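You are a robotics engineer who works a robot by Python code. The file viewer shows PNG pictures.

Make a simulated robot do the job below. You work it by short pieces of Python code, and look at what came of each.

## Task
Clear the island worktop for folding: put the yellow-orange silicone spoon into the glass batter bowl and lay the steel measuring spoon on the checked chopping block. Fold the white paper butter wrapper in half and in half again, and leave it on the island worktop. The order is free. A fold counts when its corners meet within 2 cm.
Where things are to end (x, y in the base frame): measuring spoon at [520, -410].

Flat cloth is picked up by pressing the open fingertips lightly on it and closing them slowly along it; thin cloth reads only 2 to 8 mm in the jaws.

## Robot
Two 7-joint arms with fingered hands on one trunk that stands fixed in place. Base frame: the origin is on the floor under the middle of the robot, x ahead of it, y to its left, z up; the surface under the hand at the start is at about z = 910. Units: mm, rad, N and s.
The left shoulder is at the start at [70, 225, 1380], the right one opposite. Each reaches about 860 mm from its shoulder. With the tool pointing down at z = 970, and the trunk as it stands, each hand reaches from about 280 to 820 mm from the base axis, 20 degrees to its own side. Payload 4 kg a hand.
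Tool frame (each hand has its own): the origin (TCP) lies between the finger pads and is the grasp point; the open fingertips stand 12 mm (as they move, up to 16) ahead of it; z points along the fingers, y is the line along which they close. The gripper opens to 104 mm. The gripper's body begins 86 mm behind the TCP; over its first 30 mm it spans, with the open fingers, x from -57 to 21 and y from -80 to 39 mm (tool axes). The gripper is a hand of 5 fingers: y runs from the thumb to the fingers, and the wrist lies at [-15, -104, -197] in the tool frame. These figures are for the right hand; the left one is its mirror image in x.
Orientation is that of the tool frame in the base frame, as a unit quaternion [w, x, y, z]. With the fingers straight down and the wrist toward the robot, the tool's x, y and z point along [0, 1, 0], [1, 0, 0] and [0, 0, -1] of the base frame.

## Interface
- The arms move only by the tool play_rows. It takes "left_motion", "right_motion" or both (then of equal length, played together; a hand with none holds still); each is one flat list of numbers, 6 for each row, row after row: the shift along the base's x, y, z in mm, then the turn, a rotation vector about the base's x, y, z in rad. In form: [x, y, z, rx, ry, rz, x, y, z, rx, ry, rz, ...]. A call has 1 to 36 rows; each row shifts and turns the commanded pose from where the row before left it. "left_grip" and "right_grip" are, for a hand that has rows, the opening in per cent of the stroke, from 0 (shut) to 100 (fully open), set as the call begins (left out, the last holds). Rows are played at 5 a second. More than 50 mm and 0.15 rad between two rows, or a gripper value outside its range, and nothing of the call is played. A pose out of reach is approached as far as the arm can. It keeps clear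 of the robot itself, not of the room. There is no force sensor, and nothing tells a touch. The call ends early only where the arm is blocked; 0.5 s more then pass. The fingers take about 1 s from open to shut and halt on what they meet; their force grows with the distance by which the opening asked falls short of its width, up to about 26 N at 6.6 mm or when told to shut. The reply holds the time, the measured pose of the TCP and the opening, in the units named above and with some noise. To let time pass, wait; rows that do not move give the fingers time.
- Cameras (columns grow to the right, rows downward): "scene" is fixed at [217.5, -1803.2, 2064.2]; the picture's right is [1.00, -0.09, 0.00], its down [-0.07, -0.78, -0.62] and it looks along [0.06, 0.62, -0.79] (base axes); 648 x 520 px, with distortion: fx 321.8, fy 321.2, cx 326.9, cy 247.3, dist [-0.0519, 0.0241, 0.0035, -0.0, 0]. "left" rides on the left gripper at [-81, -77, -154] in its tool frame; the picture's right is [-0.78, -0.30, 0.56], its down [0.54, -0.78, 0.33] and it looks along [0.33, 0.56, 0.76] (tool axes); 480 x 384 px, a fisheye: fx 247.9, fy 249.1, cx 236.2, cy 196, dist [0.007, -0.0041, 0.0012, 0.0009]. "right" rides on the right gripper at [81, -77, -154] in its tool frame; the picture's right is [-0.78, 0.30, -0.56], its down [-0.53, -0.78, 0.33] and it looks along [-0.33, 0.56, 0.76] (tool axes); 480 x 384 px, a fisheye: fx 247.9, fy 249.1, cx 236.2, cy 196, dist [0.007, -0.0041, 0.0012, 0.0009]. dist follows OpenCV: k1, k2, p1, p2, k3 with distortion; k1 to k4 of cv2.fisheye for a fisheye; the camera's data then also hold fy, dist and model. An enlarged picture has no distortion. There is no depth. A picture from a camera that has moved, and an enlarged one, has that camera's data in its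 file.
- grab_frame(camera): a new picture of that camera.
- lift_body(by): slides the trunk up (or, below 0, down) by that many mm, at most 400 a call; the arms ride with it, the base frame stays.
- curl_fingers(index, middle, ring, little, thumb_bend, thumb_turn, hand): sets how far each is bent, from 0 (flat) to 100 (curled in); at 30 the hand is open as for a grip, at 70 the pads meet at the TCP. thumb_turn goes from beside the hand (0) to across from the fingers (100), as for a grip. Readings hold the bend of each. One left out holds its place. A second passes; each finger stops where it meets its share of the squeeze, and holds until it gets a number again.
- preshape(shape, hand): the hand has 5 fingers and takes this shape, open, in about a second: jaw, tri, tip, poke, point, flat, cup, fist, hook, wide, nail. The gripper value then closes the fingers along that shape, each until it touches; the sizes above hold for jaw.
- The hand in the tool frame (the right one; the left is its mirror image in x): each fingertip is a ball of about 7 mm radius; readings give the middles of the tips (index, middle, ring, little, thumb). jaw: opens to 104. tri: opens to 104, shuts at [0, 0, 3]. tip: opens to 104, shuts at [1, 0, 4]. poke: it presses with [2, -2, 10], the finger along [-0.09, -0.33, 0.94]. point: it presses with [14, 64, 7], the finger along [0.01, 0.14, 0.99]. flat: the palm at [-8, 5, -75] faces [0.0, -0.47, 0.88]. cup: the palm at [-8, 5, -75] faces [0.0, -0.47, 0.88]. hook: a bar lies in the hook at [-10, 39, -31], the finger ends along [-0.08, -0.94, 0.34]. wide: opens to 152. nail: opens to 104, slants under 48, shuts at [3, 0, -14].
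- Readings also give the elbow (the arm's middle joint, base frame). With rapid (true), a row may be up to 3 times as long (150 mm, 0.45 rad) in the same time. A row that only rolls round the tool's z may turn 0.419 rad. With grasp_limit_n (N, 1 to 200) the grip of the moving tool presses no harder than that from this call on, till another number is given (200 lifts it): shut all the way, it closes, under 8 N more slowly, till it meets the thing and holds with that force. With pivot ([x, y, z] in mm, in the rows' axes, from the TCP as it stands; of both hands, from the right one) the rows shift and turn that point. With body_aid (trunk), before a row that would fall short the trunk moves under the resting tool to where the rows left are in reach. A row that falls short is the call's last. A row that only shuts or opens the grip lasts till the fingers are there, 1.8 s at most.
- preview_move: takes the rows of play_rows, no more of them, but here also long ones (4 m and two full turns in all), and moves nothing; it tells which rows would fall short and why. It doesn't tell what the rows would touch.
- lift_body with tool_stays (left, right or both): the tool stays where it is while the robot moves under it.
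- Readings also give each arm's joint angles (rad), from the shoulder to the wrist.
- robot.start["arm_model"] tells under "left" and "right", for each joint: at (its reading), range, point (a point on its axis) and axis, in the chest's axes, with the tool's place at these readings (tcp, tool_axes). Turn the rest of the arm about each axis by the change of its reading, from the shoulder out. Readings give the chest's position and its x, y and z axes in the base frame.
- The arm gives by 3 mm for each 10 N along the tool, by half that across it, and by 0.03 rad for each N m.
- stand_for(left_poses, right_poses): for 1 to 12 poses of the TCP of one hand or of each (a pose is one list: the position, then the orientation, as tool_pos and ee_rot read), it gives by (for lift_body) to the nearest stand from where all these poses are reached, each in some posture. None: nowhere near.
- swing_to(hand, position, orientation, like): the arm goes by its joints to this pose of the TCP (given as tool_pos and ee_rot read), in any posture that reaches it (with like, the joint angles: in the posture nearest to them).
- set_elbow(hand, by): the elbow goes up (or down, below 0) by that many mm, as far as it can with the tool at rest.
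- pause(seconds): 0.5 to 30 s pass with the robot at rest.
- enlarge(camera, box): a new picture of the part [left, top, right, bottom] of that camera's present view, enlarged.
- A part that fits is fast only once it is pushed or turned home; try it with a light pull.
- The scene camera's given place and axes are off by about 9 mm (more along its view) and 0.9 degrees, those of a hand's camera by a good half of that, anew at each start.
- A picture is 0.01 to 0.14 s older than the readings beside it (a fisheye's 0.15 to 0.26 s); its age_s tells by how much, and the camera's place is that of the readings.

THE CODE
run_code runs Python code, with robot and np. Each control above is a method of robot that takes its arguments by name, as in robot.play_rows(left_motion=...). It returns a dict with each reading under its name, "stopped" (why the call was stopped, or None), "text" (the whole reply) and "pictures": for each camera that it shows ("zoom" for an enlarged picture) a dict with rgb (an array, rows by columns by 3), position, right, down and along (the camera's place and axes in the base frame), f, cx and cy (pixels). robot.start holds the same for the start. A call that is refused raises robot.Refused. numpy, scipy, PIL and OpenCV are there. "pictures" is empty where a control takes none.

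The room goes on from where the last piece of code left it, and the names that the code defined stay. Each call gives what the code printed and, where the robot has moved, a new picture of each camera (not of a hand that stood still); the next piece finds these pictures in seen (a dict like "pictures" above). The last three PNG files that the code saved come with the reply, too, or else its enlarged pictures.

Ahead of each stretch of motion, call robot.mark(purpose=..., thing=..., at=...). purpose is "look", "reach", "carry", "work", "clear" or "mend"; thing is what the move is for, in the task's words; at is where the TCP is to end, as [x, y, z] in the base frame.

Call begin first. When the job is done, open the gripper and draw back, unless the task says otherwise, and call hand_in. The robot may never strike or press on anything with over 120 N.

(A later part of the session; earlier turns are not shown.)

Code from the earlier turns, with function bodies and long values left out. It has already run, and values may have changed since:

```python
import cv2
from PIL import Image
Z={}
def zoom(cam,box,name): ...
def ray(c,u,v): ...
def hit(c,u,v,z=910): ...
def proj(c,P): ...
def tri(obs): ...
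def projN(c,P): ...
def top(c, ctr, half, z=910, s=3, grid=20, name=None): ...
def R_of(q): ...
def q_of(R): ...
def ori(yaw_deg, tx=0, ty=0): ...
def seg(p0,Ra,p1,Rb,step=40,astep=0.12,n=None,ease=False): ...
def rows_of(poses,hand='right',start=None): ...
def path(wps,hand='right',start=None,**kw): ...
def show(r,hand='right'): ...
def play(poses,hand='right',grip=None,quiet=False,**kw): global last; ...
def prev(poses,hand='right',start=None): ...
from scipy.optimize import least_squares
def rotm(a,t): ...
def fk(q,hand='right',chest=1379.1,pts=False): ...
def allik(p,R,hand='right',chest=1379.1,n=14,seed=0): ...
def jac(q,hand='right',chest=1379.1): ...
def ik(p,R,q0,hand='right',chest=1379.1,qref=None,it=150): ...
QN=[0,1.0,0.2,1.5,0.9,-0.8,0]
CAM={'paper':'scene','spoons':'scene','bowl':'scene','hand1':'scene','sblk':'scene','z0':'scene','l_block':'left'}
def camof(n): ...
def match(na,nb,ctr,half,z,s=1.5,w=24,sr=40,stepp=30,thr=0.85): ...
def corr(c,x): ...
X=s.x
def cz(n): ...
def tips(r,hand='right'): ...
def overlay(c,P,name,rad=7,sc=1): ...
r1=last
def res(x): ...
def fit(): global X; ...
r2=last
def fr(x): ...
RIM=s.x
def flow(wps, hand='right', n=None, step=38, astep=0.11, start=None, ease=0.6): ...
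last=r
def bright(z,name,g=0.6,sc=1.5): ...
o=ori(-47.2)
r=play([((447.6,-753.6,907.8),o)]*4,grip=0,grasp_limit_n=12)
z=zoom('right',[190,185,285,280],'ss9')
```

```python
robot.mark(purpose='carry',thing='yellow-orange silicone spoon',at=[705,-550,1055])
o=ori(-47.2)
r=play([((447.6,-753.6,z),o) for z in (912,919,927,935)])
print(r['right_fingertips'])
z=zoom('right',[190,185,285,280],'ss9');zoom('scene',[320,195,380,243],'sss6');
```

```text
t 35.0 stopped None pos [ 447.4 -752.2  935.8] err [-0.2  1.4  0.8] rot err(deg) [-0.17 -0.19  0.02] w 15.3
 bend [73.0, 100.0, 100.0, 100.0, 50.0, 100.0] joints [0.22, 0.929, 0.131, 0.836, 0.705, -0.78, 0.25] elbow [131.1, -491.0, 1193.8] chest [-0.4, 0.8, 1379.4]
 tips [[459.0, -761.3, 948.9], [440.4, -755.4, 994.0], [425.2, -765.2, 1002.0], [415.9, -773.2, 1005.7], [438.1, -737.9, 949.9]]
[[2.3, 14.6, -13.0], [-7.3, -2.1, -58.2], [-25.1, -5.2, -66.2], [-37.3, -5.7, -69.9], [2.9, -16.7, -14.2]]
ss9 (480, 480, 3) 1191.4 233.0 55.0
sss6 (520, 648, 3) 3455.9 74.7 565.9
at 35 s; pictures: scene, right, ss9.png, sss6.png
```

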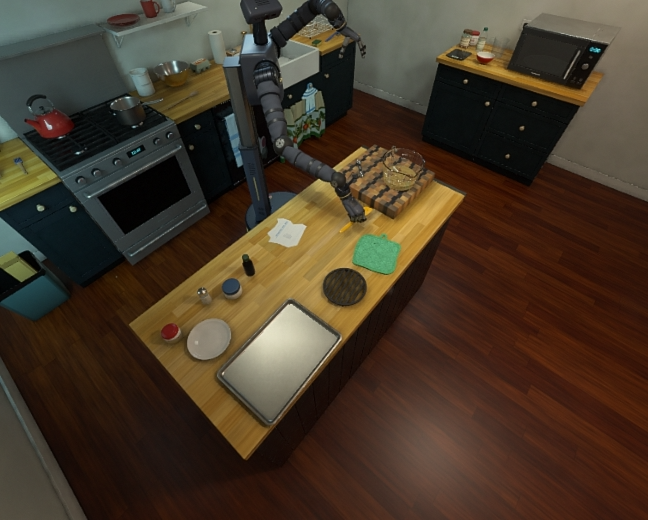

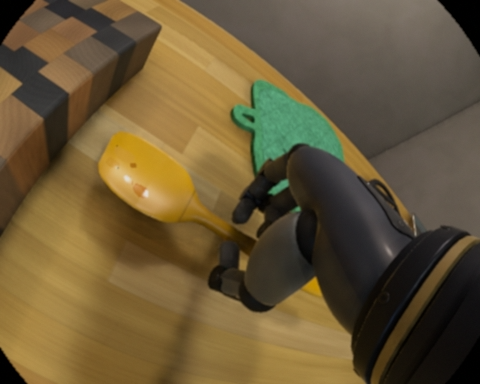

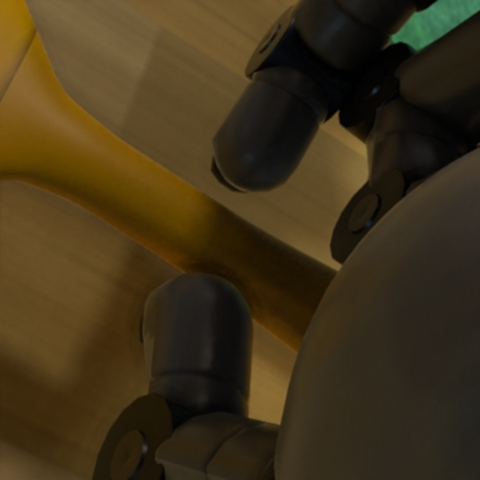

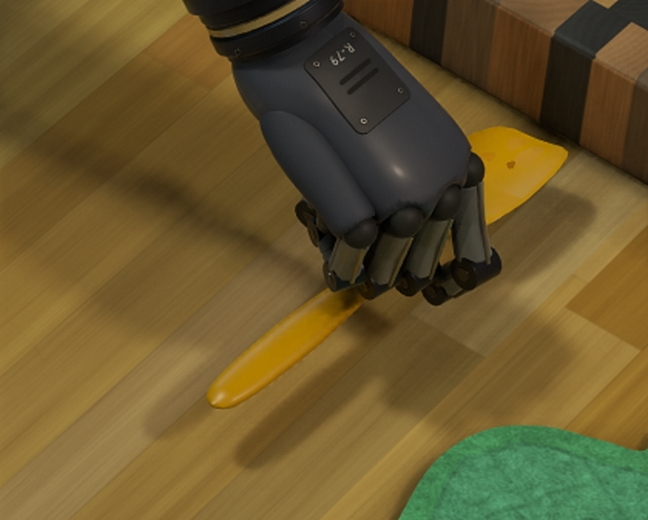

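```python
TIP=np.array([107,-1,-4.]); END=np.array([-117,-1,-6.]); CAMP=np.array([81,-77,-154.])
oF=ori(0,0,-33)
tipF=np.array([718,-462,1006.]); pF=tipF-oF.apply(TIP); print(pF,pF+oF.apply(END),pF+oF.apply(CAMP),pF+oF.apply([0,-80,-116]),pF+oF.apply([21,-80,-86]))
pUp=pF+np.array([0,-22,70])
W=[((449,-755,990),ori(-47.2)),((490,-735,1110),ori(-38,0,-6)),((600,-660,1190),ori(-18,0,-20)),((700,-590,1190),ori(-3,0,-31)),(pUp,oF)]
P=flow(W,step=32,astep=0.09)
for p,R in P:
    t=p+R.apply(TIP);e=p+R.apply(END);c=p+R.apply(CAMP)
    print(p.round(),'tip r,z',np.hypot(*(t[:2]-RIM[:2])).round(),t[2].round(),'end',np.hypot(*(e[:2]-RIM[:2])).round(),e[2].round(),'cam',np.hypot(*(c[:2]-RIM[:2])).round(),c[2].round())
prev(P+[(pF,oF)]);
```

```text
[ 719.   -553.92 1060.92] [ 718.   -648.77 1129.68] [ 642.   -402.11 1145.96] [ 639.   -490.74 1158.21] [ 639.   -489.47 1121.61]
[ 448. -754.  948.] tip r,z 237.0 952.0 end 461.0 954.0 cam 277.0 1102.0
[ 448. -755.  965.] tip r,z 237.0 969.0 end 461.0 971.0 cam 277.0 1119.0
[ 449. -755.  986.] tip r,z 236.0 990.0 end 460.0 992.0 cam 277.0 1140.0
[ 451. -754. 1010.] tip r,z 234.0 1012.0 end 458.0 1017.0 cam 274.0 1162.0
[ 457. -752. 1037.] tip r,z 228.0 1037.0 end 451.0 1047.0 cam 268.0 1188.0
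[ 468. -747. 1066.] tip r,z 218.0 1064.0 end 440.0 1079.0 cam 257.0 1215.0
[ 481. -740. 1094.] tip r,z 204.0 1089.0 end 425.0 1110.0 cam 244.0 1240.0
[ 495. -732. 1118.] tip r,z 190.0 1109.0 end 408.0 1138.0 cam 229.0 1260.0
[ 515. -719. 1141.] tip r,z 169.0 1127.0 end 383.0 1168.0 cam 211.0 1278.0
[ 540. -703. 1164.] tip r,z 144.0 1143.0 end 351.0 1196.0 cam 188.0 1294.0
[ 566. -684. 1181.] tip r,z 117.0 1155.0 end 316.0 1219.0 cam 166.0 1306.0
[ 593. -665. 1190.] tip r,z 91.0 1158.0 end 281.0 1234.0 cam 147.0 1308.0
[ 620. -646. 1190.] tip r,z 66.0 1153.0 end 248.0 1240.0 cam 133.0 1302.0
[ 649. -626. 1190.] tip r,z 40.0 1149.0 end 213.0 1245.0 cam 121.0 1295.0
[ 676. -607. 1190.] tip r,z 28.0 1144.0 end 183.0 1249.0 cam 117.0 1289.0
[ 695. -594. 1190.] tip r,z 32.0 1140.0 end 163.0 1254.0 cam 119.0 1283.0
[ 705. -586. 1186.] tip r,z 37.0 1134.0 end 153.0 1252.0 cam 121.0 1275.0
[ 712. -581. 1168.] tip r,z 42.0 1115.0 end 147.0 1235.0 cam 123.0 1256.0
[ 717. -578. 1147.] tip r,z 46.0 1093.0 end 143.0 1215.0 cam 124.0 1233.0
[ 719. -576. 1131.] tip r,z 47.0 1076.0 end 141.0 1200.0 cam 125.0 1216.0
every row is in reach
right fingertips at the last pose, as now bent (base frame): [[734.0, -544.0, 1070.0], [717.0, -529.0, 1114.0], [714.0, -539.0, 1130.0], [713.0, -547.0, 1140.0], [702.0, -544.0, 1071.0]]
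at 35 s; pictures: scene
```

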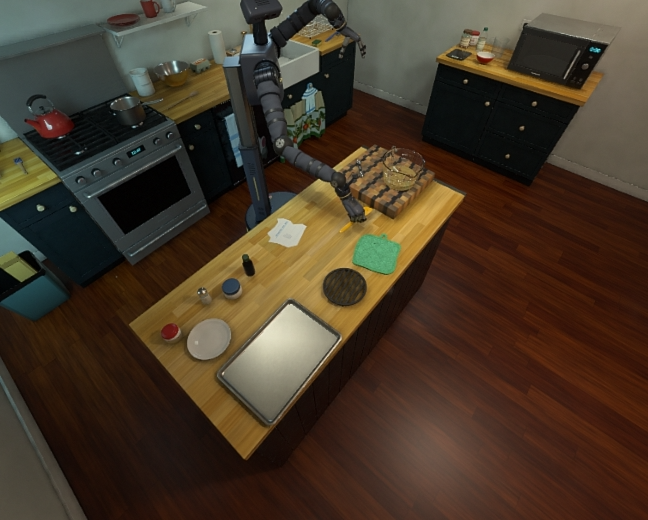

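```python
robot.mark(purpose='carry',thing='yellow-orange silicone spoon',at=[float(x) for x in pF.round()])
r=play(P)
zoom('scene',[365,120,450,188],'sb1');CAM['sb1']='scene'
zoom('right',[20,70,280,330],'rb1');
```

```text
t 39.6 stopped None pos [ 719.  -575.8 1130.6] err [ 0.    0.12 -0.32] rot err(deg) [ 0.23  0.05 -0.1 ] w 15.0
 bend [73.0, 100.0, 100.0, 100.0, 50.0, 100.0] joints [1.068, 0.661, -0.52, 0.794, 0.368, -1.005, -0.26] elbow [311.4, -417.8, 1266.9] chest [1.3, -1.0, 1379.6]
 tips [[733.6, -566.9, 1140.3], [716.4, -550.4, 1184.8], [713.9, -561.1, 1199.9], [713.4, -569.3, 1209.6], [701.9, -565.6, 1141.4]]
sb1 (520, 648, 3) 2374.3 -279.0 959.9
rb1 (480, 480, 3) 292.7 413.3 229.9
at 40 s; pictures: scene, right, sb1.png, rb1.png
```

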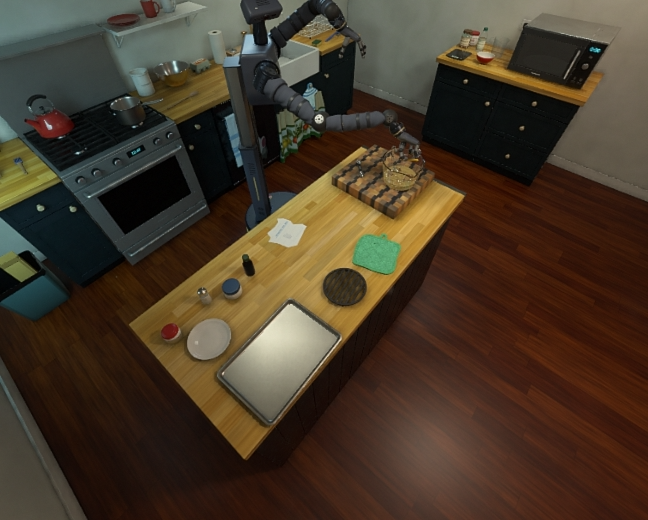

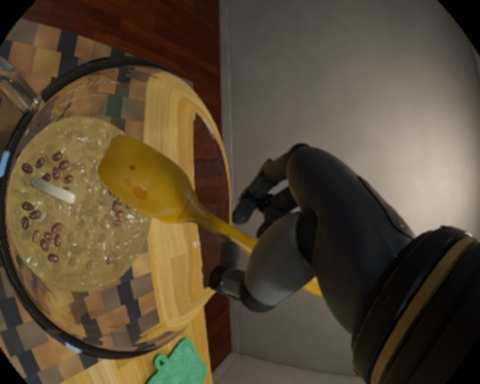

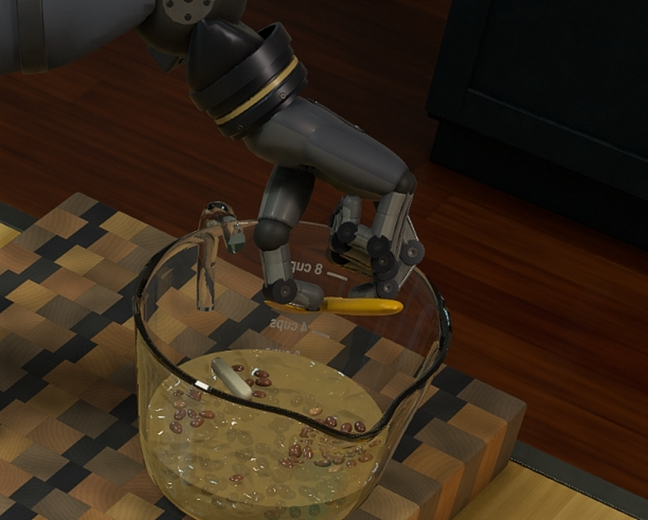

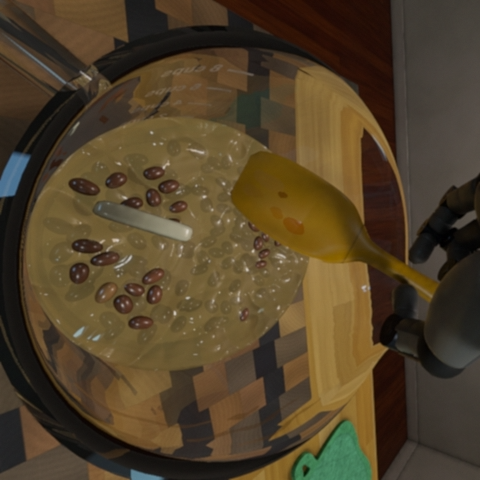

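```python
p=np.array(last['right_tool_pos']);R=R_of(last['right_ee_rot'])
print(proj(cz('sb1'),p+R.apply(TIP)),proj(cz('sb1'),p+R.apply(END)),proj(cz('rb1'),p+R.apply(TIP)))
print('stick ends',tri([(cz('rb1'),97,208),(cz('sb1'),217,362)]),tri([(cz('rb1'),190,234),(cz('sb1'),247,394)]))
print('bean',tri([(cz('rb1'),153,173),(cz('sb1'),262,373)]))
for uv in ((27,250),(60,165),(170,117),(250,140),(270,320),(170,368),(70,330)): 
    h=hit(cz('rb1'),*uv,1008);print(h,np.hypot(*(h[:2]-RIM[:2])))
for uv in ((5,290),(60,400),(200,472),(110,75),(250,38),(400,190)): 
    h=hit(cz('rb1'),*uv,1098);print(h,np.hypot(*(h[:2]-RIM[:2])))
Pm,_=tri([(cz('rb1'),232,195),(cz('sb1'),266,303)]);print('corner',R.inv().apply(Pm-p),_)
c=corr(seen['right'],X[6:12]);print('handle',R.inv().apply(hit(c,318,291,1185)-p))
```

```text
[280.74 298.52] [395.11 316.31] [241.27 183.24]
stick ends (array([ 687.47, -465.02, 1011.62]), array([1.1, 1.1])) (array([ 700.53, -504.96, 1014.15]), array([0.4, 0.4]))
bean (array([ 720.68, -470.64, 1003.8 ]), array([0.2, 0.2]))
[ 657.26 -460.86 1008.  ] 86.11242779900937
[ 694.8  -443.26 1008.  ] 87.99641497031791
[ 752.13 -453.86 1008.  ] 88.04075743960128
[ 784.13 -494.08 1008.  ] 83.99707515763107
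[ 683.02 -597.42 1008.  ] 71.80239284181008
[ 631.65 -550.5  1008.  ] 79.28355144017361
[ 634.04 -496.04 1008.  ] 81.74847245789735
[ 641.01 -449.87 1098.  ] 104.79763161718095
[ 621.26 -477.34 1098.  ] 101.8433094148513
[ 607.24 -534.12 1098.  ] 101.1332651975037
[ 702.52 -425.26 1098.  ] 105.11340420521985
[ 760.5  -437.08 1098.  ] 106.76475738443877
[ 803.87 -574.45 1098.  ] 105.30873914869414
corner [107.19  -9.84  -2.28] [1.4 1.4]
handle [-155.72   15.2    35.53]
at 40 s; pictures: none, as the robot has not moved
```

```python
oG=ori(0,0,-31.5)
pG=np.array([721,-466,1003.])-oG.apply(TIP); print(pG,pG+oG.apply(END),pG+oG.apply(CAMP))
r=play(flow([(pG+[0,-6,22],oF),(pG,oG)],n=7))
zoom('scene',[365,120,450,188],'sb2');CAM['sb2']='scene'
zoom('right',[20,70,280,330],'rb2');
```

```text
[ 722.   -559.32 1055.5 ] [ 721.   -655.95 1121.74] [ 645.   -409.79 1144.48]
t 41.5 stopped None pos [ 721.3 -558.9 1054.7] err [-0.7   0.42 -0.8 ] rot err(deg) [ 0.07  0.06 -0.1 ] w 15.0
 bend [73.0, 100.0, 100.0, 100.0, 50.0, 100.0] joints [1.002, 0.59, -0.524, 0.67, 0.33, -0.852, -0.206] elbow [316.8, -399.6, 1242.7] chest [1.4, -0.8, 1379.6]
 tips [[735.9, -550.2, 1064.6], [718.7, -534.8, 1109.5], [716.2, -545.8, 1124.3], [715.7, -554.3, 1133.8], [703.8, -549.5, 1066.4]]
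sb2 (520, 648, 3) 2374.3 -279.0 959.9
rb2 (480, 480, 3) 292.7 413.3 229.9
at 42 s; pictures: scene, right, sb2.png, rb2.png
```

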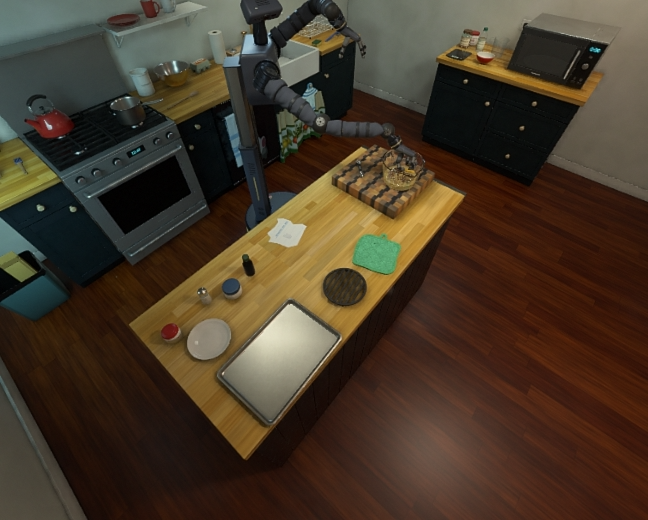

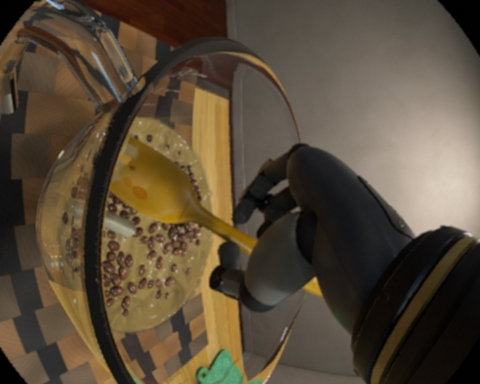

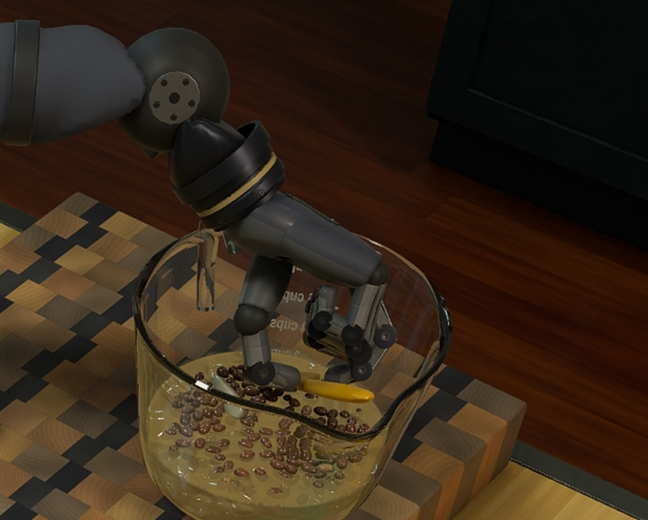

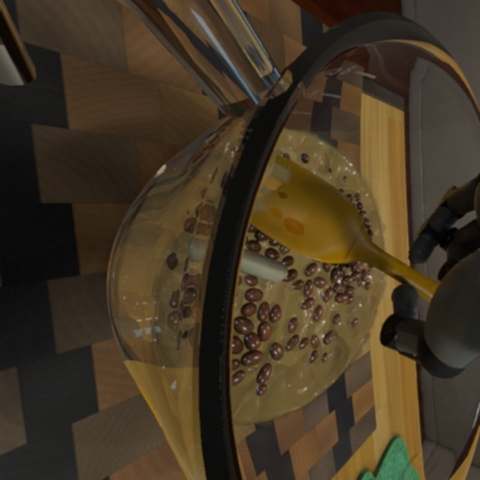

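```python
zoom('scene',[380,160,422,194],'sb3');CAM['sb3']='scene'
zoom('right',[80,110,220,250],'rb3')
d=np.abs(Z['sb1']['rgb'].astype(int)-Z['sb2']['rgb'].astype(int)).max(2)
Image.fromarray(np.clip(d*4,0,255).astype('uint8')).save('t1.png')
```

```text
sb3 (520, 648, 3) 4795.6 -788.6 1319.0
rb3 (480, 480, 3) 687.7 524.9 296.0
at 42 s; pictures: sb3.png, rb3.png, t1.png
```

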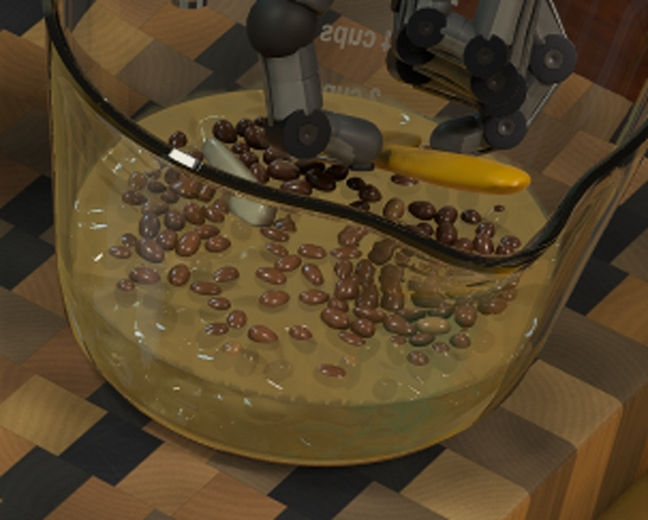

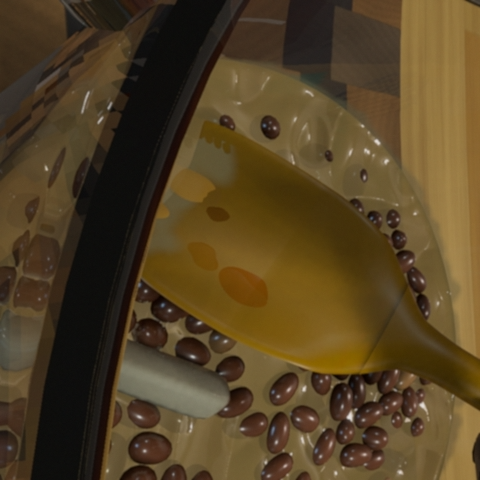

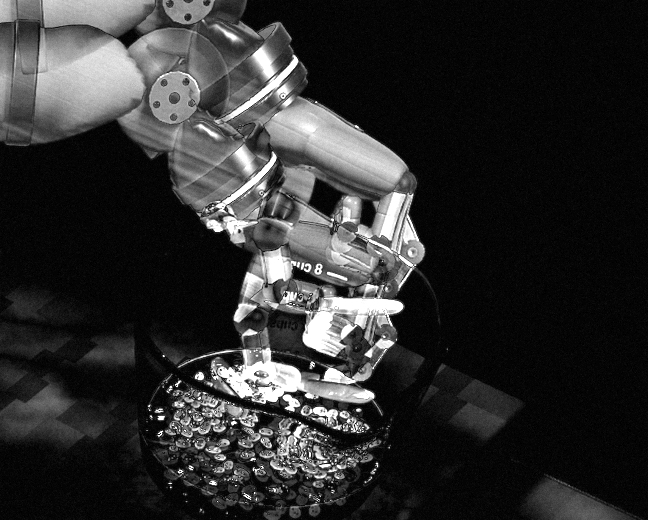

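```python
oH=ori(0,0,-36.5)
pH=np.array([718,-473,985.])-oH.apply(TIP); print(pH,pH+oH.apply(END),pH+oH.apply(CAMP))
r=play(flow([(pH,oH)],n=4))
zoom('scene',[365,120,450,188],'sb4');CAM['sb4']='scene'
d=np.abs(Z['sb4']['rgb'].astype(int)-Z['sb2']['rgb'].astype(int)).max(2)
Image.fromarray(np.clip(d*4,0,255).astype('uint8')).save('t1.png')
```

```text
[ 719.   -561.39 1045.43] [ 718.   -651.87 1119.85] [ 642.   -404.68 1121.04]
t 43.4 stopped None pos [ 719.2 -561.8 1045. ] err [ 0.2  -0.41 -0.43] rot err(deg) [-0.19  0.08 -0.03] w 15.0
 bend [73.0, 100.0, 100.0, 100.0, 50.0, 100.0] joints [0.965, 0.586, -0.559, 0.702, 0.227, -0.831, -0.136] elbow [309.4, -398.7, 1234.4] chest [1.3, -1.1, 1379.6]
 tips [[733.8, -552.2, 1054.0], [716.6, -532.8, 1097.3], [714.1, -542.4, 1113.1], [713.6, -549.9, 1123.3], [701.7, -551.4, 1055.8]]
sb4 (520, 648, 3) 2374.3 -279.0 959.9
at 44 s; pictures: scene, right, sb4.png, t1.png
```

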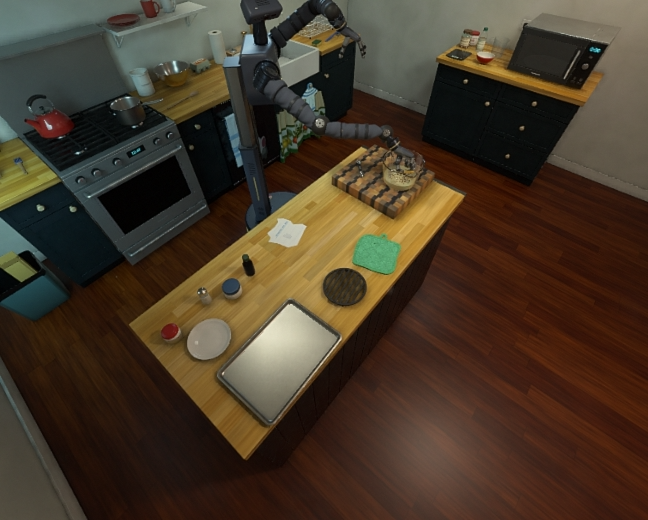

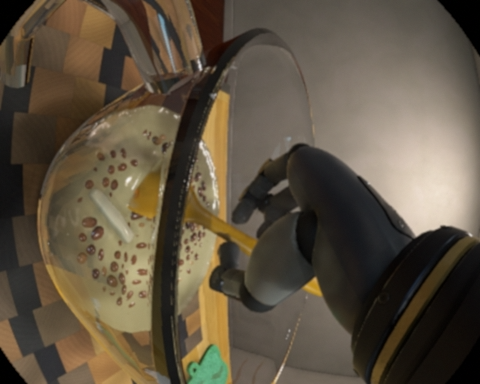

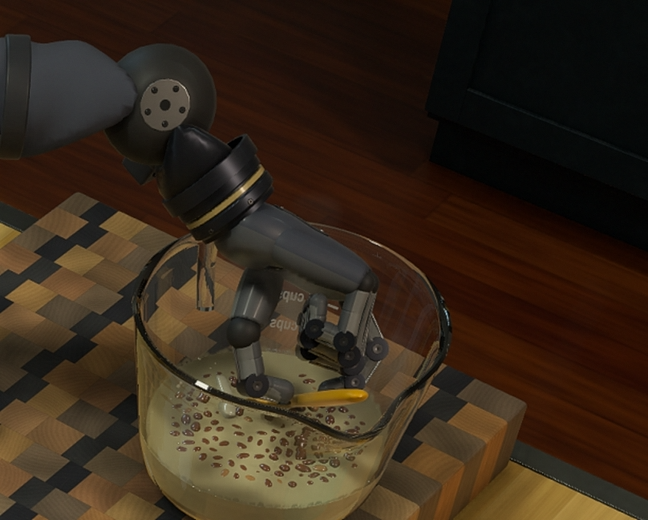

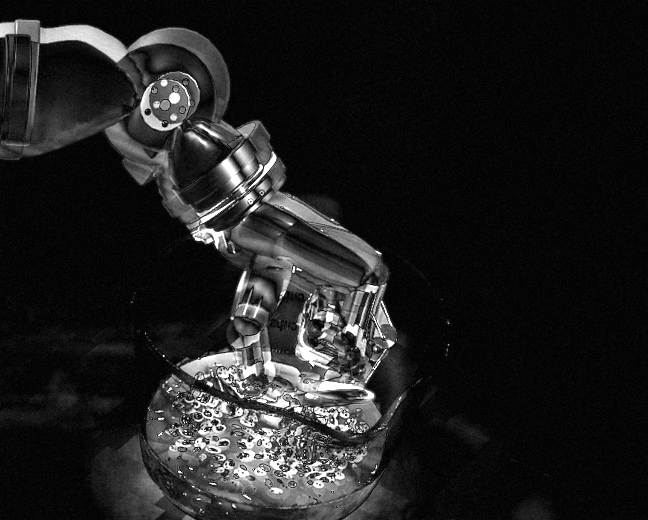

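```python
robot.mark(purpose='clear',thing='yellow-orange silicone spoon',at=[700,-545,1180])
r=play([(pH,oH)]*3,grip=38)
zoom('right',[20,70,340,390-6],'rb5')
r=play(flow([(pH+[0,12,35],oH),(pH+[-8,18,135],ori(-3,0,-28))],n=7))
zoom('scene',[365,120,450,188],'sb5');CAM['sb5']='scene'
zoom('right',[0,60,300,360],'rb6');
```

```text
t 47.1 stopped None pos [ 719.4 -562.2 1044.4] err [ 0.4  -0.81 -1.03] rot err(deg) [-0.19  0.08 -0.03] w 41.0
 bend [64.0, 93.0, 95.0, 96.0, 43.0, 100.0] joints [0.962, 0.588, -0.559, 0.707, 0.227, -0.833, -0.134] elbow [309.4, -398.7, 1234.4] chest [1.3, -0.9, 1379.6]
 tips [[746.9, -552.2, 1055.8], [716.1, -539.7, 1087.7], [712.1, -549.4, 1104.6], [711.9, -554.5, 1116.5], [691.2, -552.9, 1055.9]]
rb5 (480, 480, 3) 163.7 351.0 128.6
t 48.9 stopped None pos [ 710.6 -542.6 1181.9] err [-0.4   0.79  1.47] rot err(deg) [ 0.   -0.19  0.21] w 41.0
 bend [64.0, 93.0, 95.0, 96.0, 43.0, 100.0] joints [1.107, 0.674, -0.501, 0.944, 0.393, -1.211, -0.175] elbow [313.2, -418.9, 1275.0] chest [1.1, -0.8, 1379.5]
 tips [[738.4, -535.8, 1194.8], [707.8, -526.7, 1228.1], [702.4, -538.5, 1242.2], [702.6, -545.5, 1254.3], [682.8, -533.8, 1194.5]]
sb5 (520, 648, 3) 2374.3 -279.0 959.9
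rb6 (480, 480, 3) 154.8 331.8 147.8
at 49 s; pictures: scene, right, rb5.png, sb5.png, rb6.png
```

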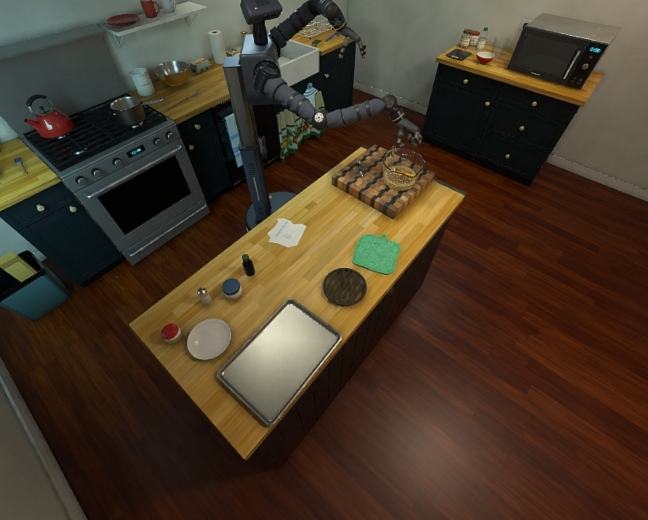

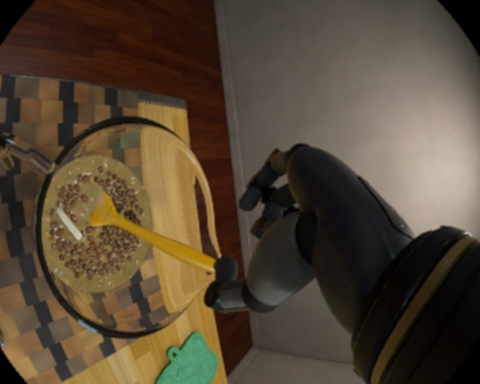

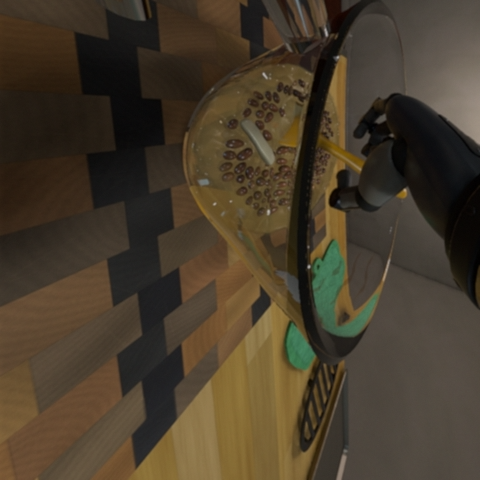

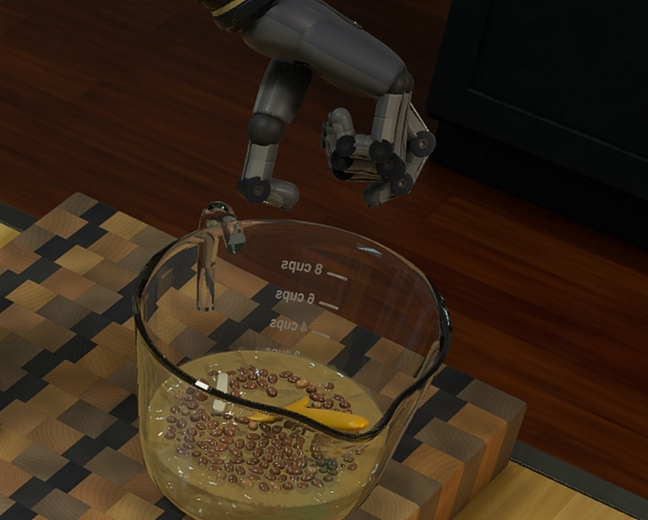

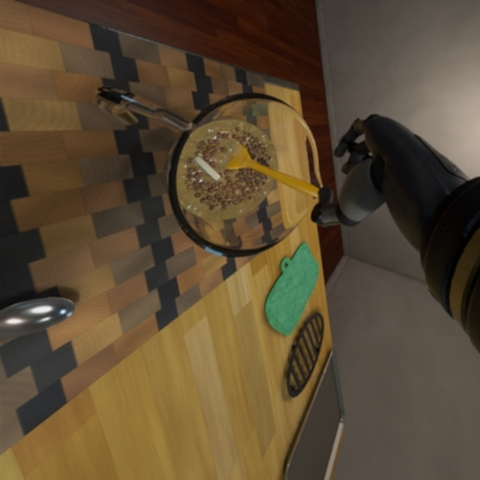

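```python
zoom('scene',[255,205,320,257],'paper')
def outline(n,z=910.5,c=None):
    c=c or cz(n); im=c['rgb']; hsv=cv2.cvtColor(im,cv2.COLOR_RGB2HSV)
    m=((hsv[...,1]<70)&(hsv[...,2]>110)).astype('uint8'); m=cv2.morphologyEx(m,cv2.MORPH_CLOSE,np.ones((7,7)))
    cs=max(cv2.findContours(m,cv2.RETR_EXTERNAL,cv2.CHAIN_APPROX_NONE)[0],key=cv2.contourArea)[:,0]
    return np.array([hit(c,u,v,z) for u,v in cs[::2]])
OL=outline('paper')
V={k:hit(cz('paper'),*p,910.5)[:2] for k,p in dict(A=(223,137),B=(285,136),C=(358,160),D=(380,193),E=(470,190),F=(517,213),I=(420,402),J=(332,423),K=(235,385),L=(136,367),M=(157,330),N=(122,284)).items()}
print(V)
M_=cv2.moments(OL[:,:2].astype('f4'));ctr=np.array([M_['m10'],M_['m01']])/M_['m00'];print('centroid',ctr,'area',M_['m00'])
def refl(p,ang,d):
    n=np.array([np.cos(ang),np.sin(ang)]); p=np.asarray(p); return p-2*((p-ctr)@n-d)[...,None]*n
for nm,prs,a0 in (('b',(('N','A'),('I','F')),1.035),('a',(('A','F'),('N','I')),-0.536)):
    s=least_squares(lambda x:np.concatenate([refl(V[a],*x)-V[b] for a,b in prs]),[a0,0]); print(nm,np.degrees(s.x[0]),s.x[1],s.fun)
for p,y in (((85,-835,922),-120.7),((150,-725,935),-120.7),((70,-740,922),-30.7),((200,-810,930),-30.7)):
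    for ch in (1379,1280):
        q,e=ik(p,ori(y),QN,chest=ch);print(p,y,ch,q,round(e,1),fk(q,chest=ch,pts=True)[2][3].round())
for p in ((248,274),(232,292),(204,303)): print(hit(corr(seen['scene'],X[:6]),*p))
```

```text
paper (520, 648, 3) 3190.8 716.2 422.8
{'A': array([  68.78, -678.56]), 'B': array([  99.49, -681.09]), 'C': array([ 135.15, -701.22]), 'D': array([ 145.24, -724.47]), 'E': array([ 189.2 , -727.07]), 'F': array([ 211.21, -744.64]), 'I': array([ 159.32, -857.95]), 'J': array([ 118.36, -866.19]), 'K': array([  73.88, -838.83]), 'L': array([  27.74, -823.1 ]), 'M': array([  37.32, -801.33]), 'N': array([  20.35, -770.65])}
centroid [ 113.   -775.86] area 21523.88667125418
b 62.32230718007704 12.327227222549167 [-1.28 -2.22  7.11 -0.84]
a -27.78049974140276 -4.318048275701321 [-0.6  -8.64  2.72 12.66]
(85, -835, 922) -120.7 1379 [-0.46  0.78  0.92  1.02  0.22 -1.17  1.25] 0.0 [ -19. -468. 1174.]
(85, -835, 922) -120.7 1280 [-0.44  0.76  1.18  1.26  0.14 -1.44  1.05] 0.0 [ -19. -467. 1073.]
(150, -725, 935) -120.7 1379 [-0.35  0.49  0.93  1.54 -0.04 -1.51  1.27] 0.0 [ -15. -396. 1109.]
(150, -725, 935) -120.7 1280 [-0.3   0.55  1.07  1.73 -0.05 -1.76  1.1 ] 0.0 [  -1. -412. 1017.]
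(70, -740, 922) -30.7 1379 [-0.77  0.53  1.19  1.21  1.4  -0.96 -0.87] 0.0 [-117. -408. 1177.]
(70, -740, 922) -30.7 1280 [-0.85  0.53  1.4   1.42  1.33 -1.17 -0.69] 0.0 [-134. -409. 1096.]
(200, -810, 930) -30.7 1379 [-0.45  0.86  0.94  0.84  1.33 -0.9  -0.81] 0.0 [  -8. -487. 1192.]
(200, -810, 930) -30.7 1280 [-0.56  0.87  1.18  1.1   1.19 -1.13 -0.61] 0.0 [ -30. -489. 1108.]
[ -58.12 -994.95  910.  ]
[ -119.95 -1078.58   910.  ]
[ -230.08 -1119.22   910.  ]
at 49 s; pictures: paper.png
```

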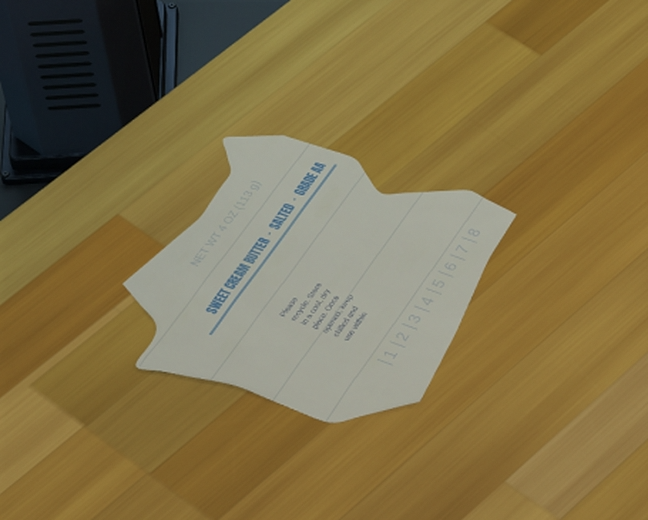

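```python
robot.mark(purpose='reach',thing='white paper butter wrapper',at=[88,-818,922])
r=robot.preshape(shape='tri',hand='right')
YAW1=-118
P=flow([((560,-630,1170),ori(-30,0,-15)),((300,-760,1100),ori(-80,0,-3)),((120,-812,1025),ori(-113)),((92,-815,985),ori(YAW1))],step=40,astep=0.12)
print(len(P)); pr=robot.preview_move(right_motion=rows_of(P)); print(pr['text'])
if pr['text'].startswith('every'):
    r=play(P,grip=34)
    zoom('right',[40,150,300,384],'rp1')
    zoom('scene',[245,190,335,262],'sp1');CAM['sp1']='scene'
```

```text
22
every row is in reach
right fingertips at the last pose, as now bent (base frame): [[72.0, -871.0, 983.0], [58.0, -862.0, 981.0], [73.0, -796.0, 1040.0], [63.0, -790.0, 1047.0], [120.0, -762.0, 984.0]]
t 55.3 stopped None pos [  92.2 -815.6  983.1] err [ 0.2 -0.6 -1.9] rot err(deg) [-0.06 -0.22  0.23] w 36.4
 bend [56.0, 57.0, 95.0, 96.0, 56.0, 100.0] joints [-0.424, 0.674, 1.134, 1.309, 0.119, -1.377, 1.044] elbow [-22.0, -446.0, 1152.0] chest [-0.8, 0.3, 1379.1]
 tips [[88.8, -842.4, 978.8], [74.0, -833.2, 979.0], [73.3, -797.0, 1037.8], [62.8, -791.6, 1045.4], [104.2, -792.8, 980.0]]
rp1 (480, 480, 3) 281.5 387.2 88.7
sp1 (520, 648, 3) 2303.9 589.9 414.2
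at 55 s; pictures: scene, right, rp1.png, sp1.png
```

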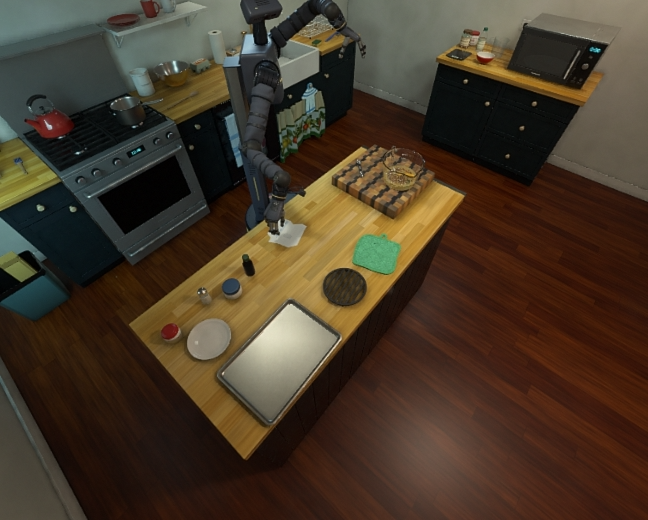

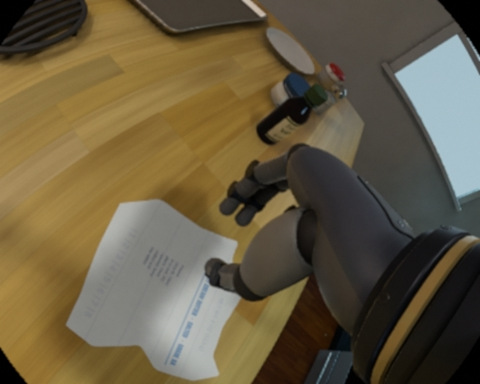

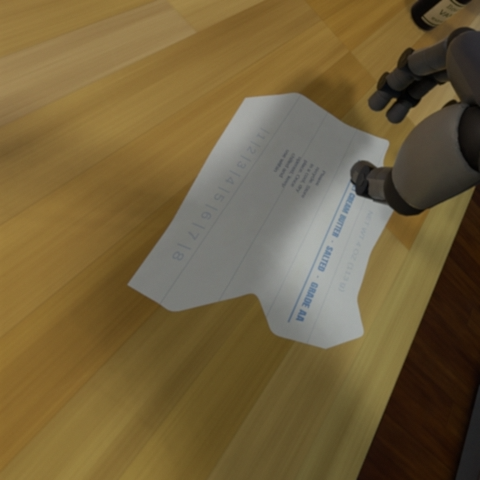

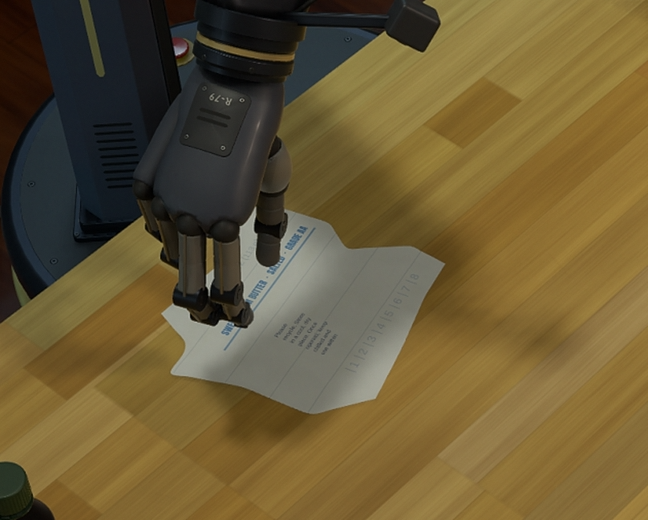

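```python
rp=last
obsR=dict(A=(364,335),B=(327,349),D=(256,293),E=(174,311),F=(127,284),I=(245,97),J=(299,93),L=(388,141))
obsS=dict(A=(223,137),B=(285,136),D=(380,193),E=(470,190),F=(517,213),I=(420,402),J=(332,423),L=(136,367))
for k in obsR: print(k,tri([(cz('rp1'),*obsR[k]),(cz('paper'),*obsS[k])]),hit(cz('rp1'),*obsR[k],910.5)[:2]-V[k])
z=zoom('right',[120,180,260,300],'rp2');bright(z,'t2',0.8)
overlay(cz('sp1'),tips(rp)[[0,1,4]],'t1',sc=1.5);
```

```text
A (array([  70.73, -683.03,  912.71]), array([2.3, 2.3])) [ 2.99 -5.17]
B (array([ 100.89, -685.28,  913.62]), array([1.3, 1.3])) [ 1.46 -3.7 ]
D (array([ 147.42, -730.31,  916.  ]), array([1.9, 1.9])) [ 3.07 -5.01]
E (array([ 190.45, -733.05,  916.99]), array([1.1, 1.1])) [ 2.36 -4.5 ]
F (array([ 212.47, -751.51,  918.37]), array([1.3, 1.3])) [ 3.29 -5.58]
I (array([ 161.31, -861.92,  915.05]), array([1.8, 1.8])) [ 3.2 -5.6]
J (array([ 119.94, -869.65,  914.19]), array([1.3, 1.3])) [ 1.79 -4.98]
L (array([  30.47, -827.7 ,  913.51]), array([2.6, 2.6])) [ 3.53 -6.  ]
rp2 (480, 480, 3) 747.3 403.5 85.9
at 55 s; pictures: rp2.png, t2.png, t1.png
```

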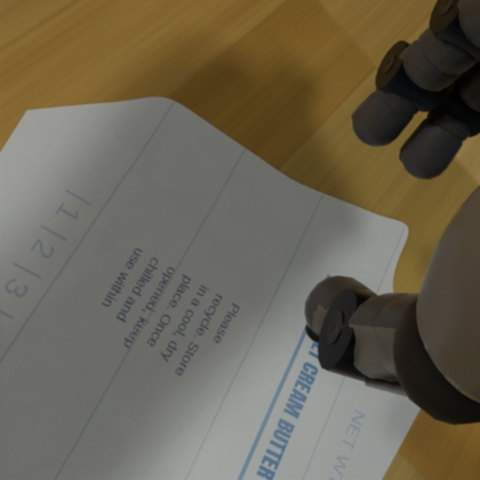

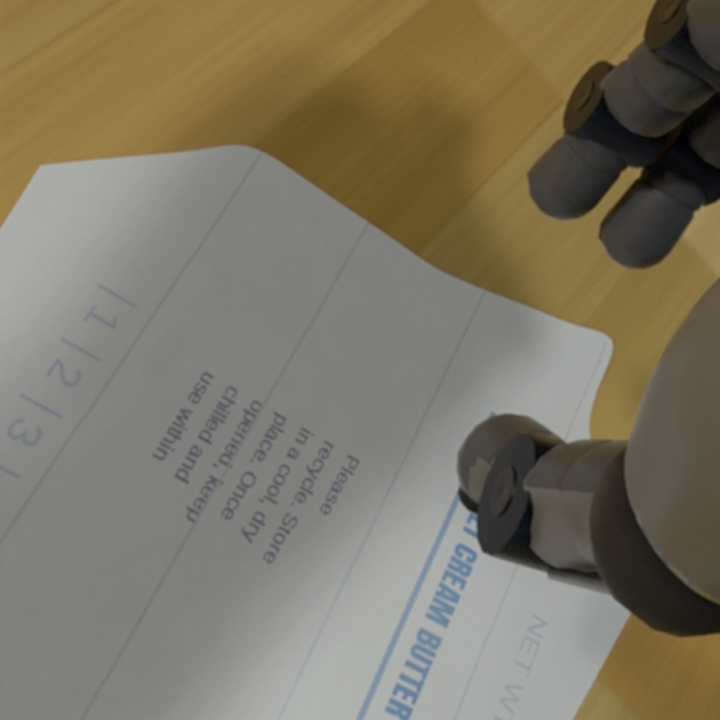

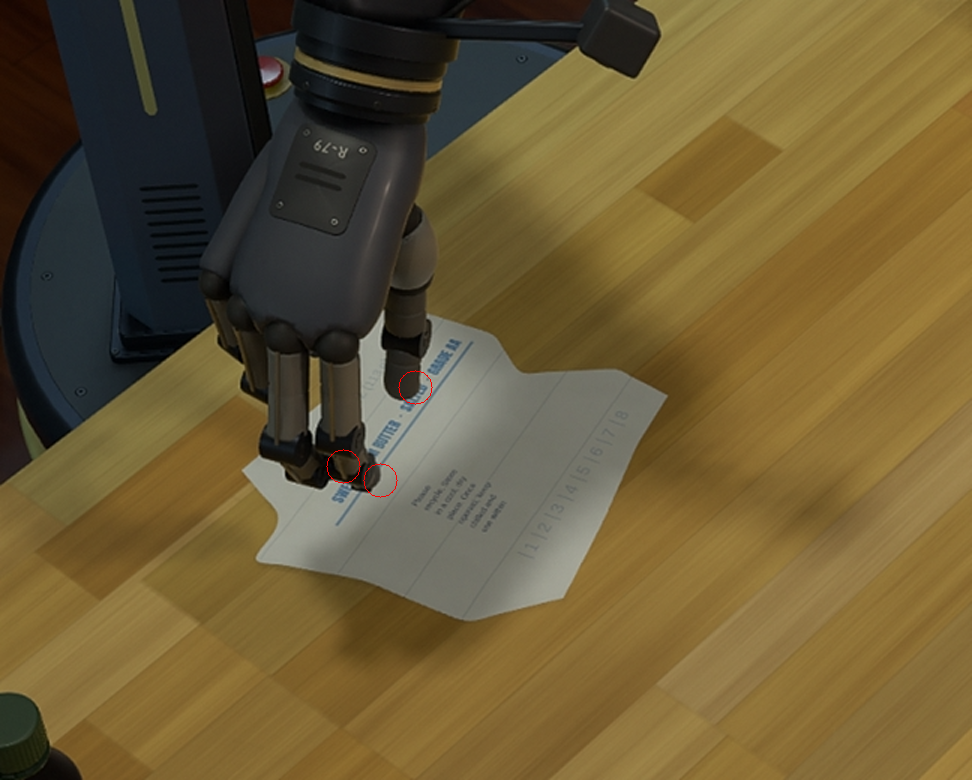

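```python
Tp=tips(rp)
zoom('scene',[258,208,298,240],'sp2');CAM['sp2']='scene'
overlay(cz('sp2'),Tp[[0,1,4]],'t1',sc=1.5)
overlay(cz('rp2'),Tp[[0,1,4]],'t2',sc=1.5);
```

```text
sp2 (520, 648, 3) 4795.6 1054.7 609.4
at 55 s; pictures: sp2.png, t1.png, t2.png
```

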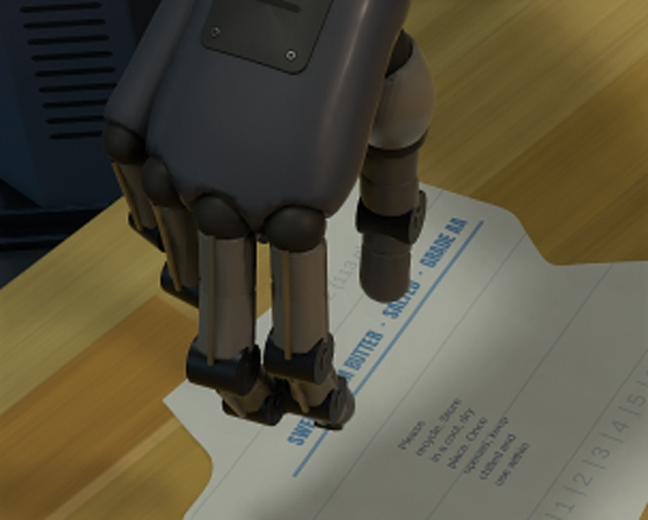

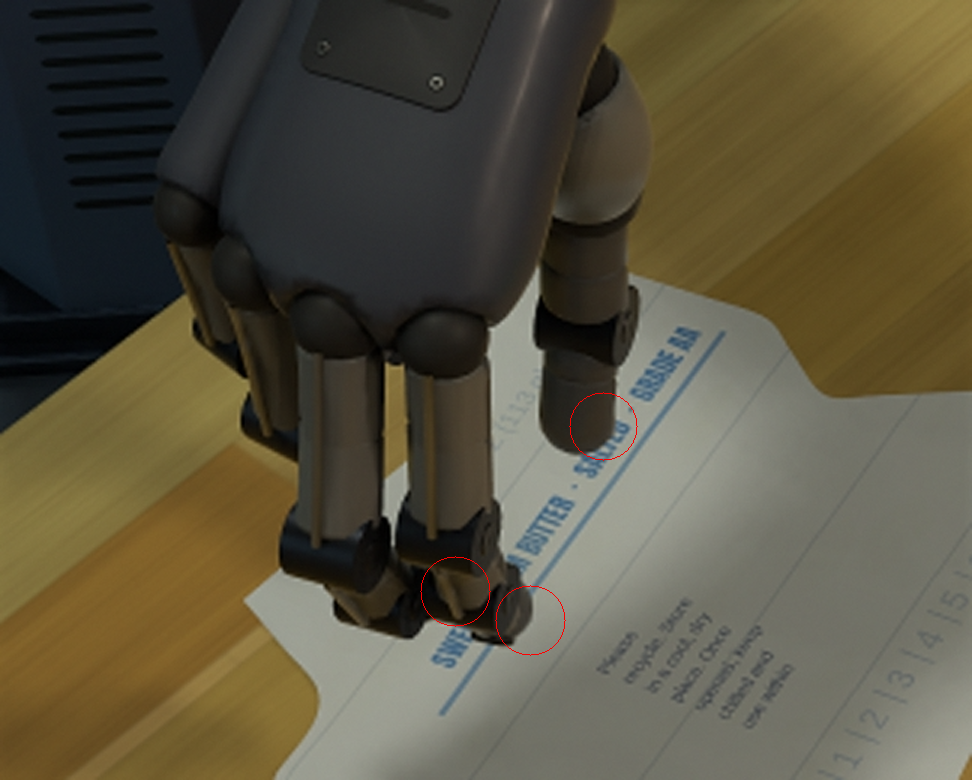

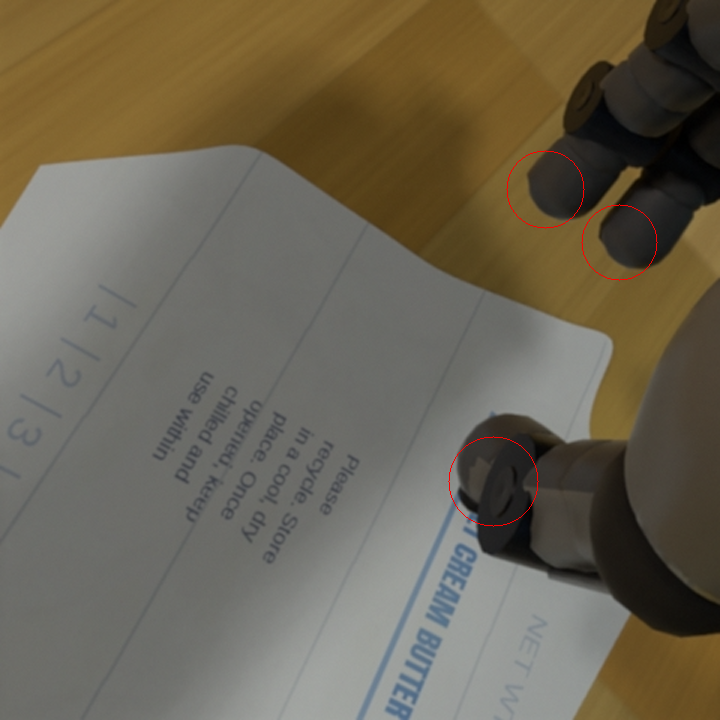

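```python
r=robot.grab_frame(camera='right'); print(r.keys()); print(r['text'])
def toolcam(r,c):
    p=np.array(r['right_tool_pos']);R=R_of(r['right_ee_rot']); return R.inv().apply(c['position']-p)
print(toolcam(rp,rp['pictures']['right']) if 'right' in rp['pictures'] else None,toolcam(rp,Z['rp1']),toolcam(rp,Z['rp2']),toolcam(rp,r['pictures']['right']))
print(toolcam(r2,Z['ms2']),toolcam(r2,Z['wt2']),toolcam(r1,Z['tips1']))
```

```text
dict_keys(['stopped', 'text', 'taken', 'pictures'])
taken
None [  79.72  -75.48 -154.92] [  79.72  -75.48 -154.92] [  79.72  -75.48 -154.92]
[  81.77  -77.76 -154.28] [  81.77  -77.76 -154.28] [  80.77  -77.5  -153.22]
at 55 s; pictures: none, as the robot has not moved
```

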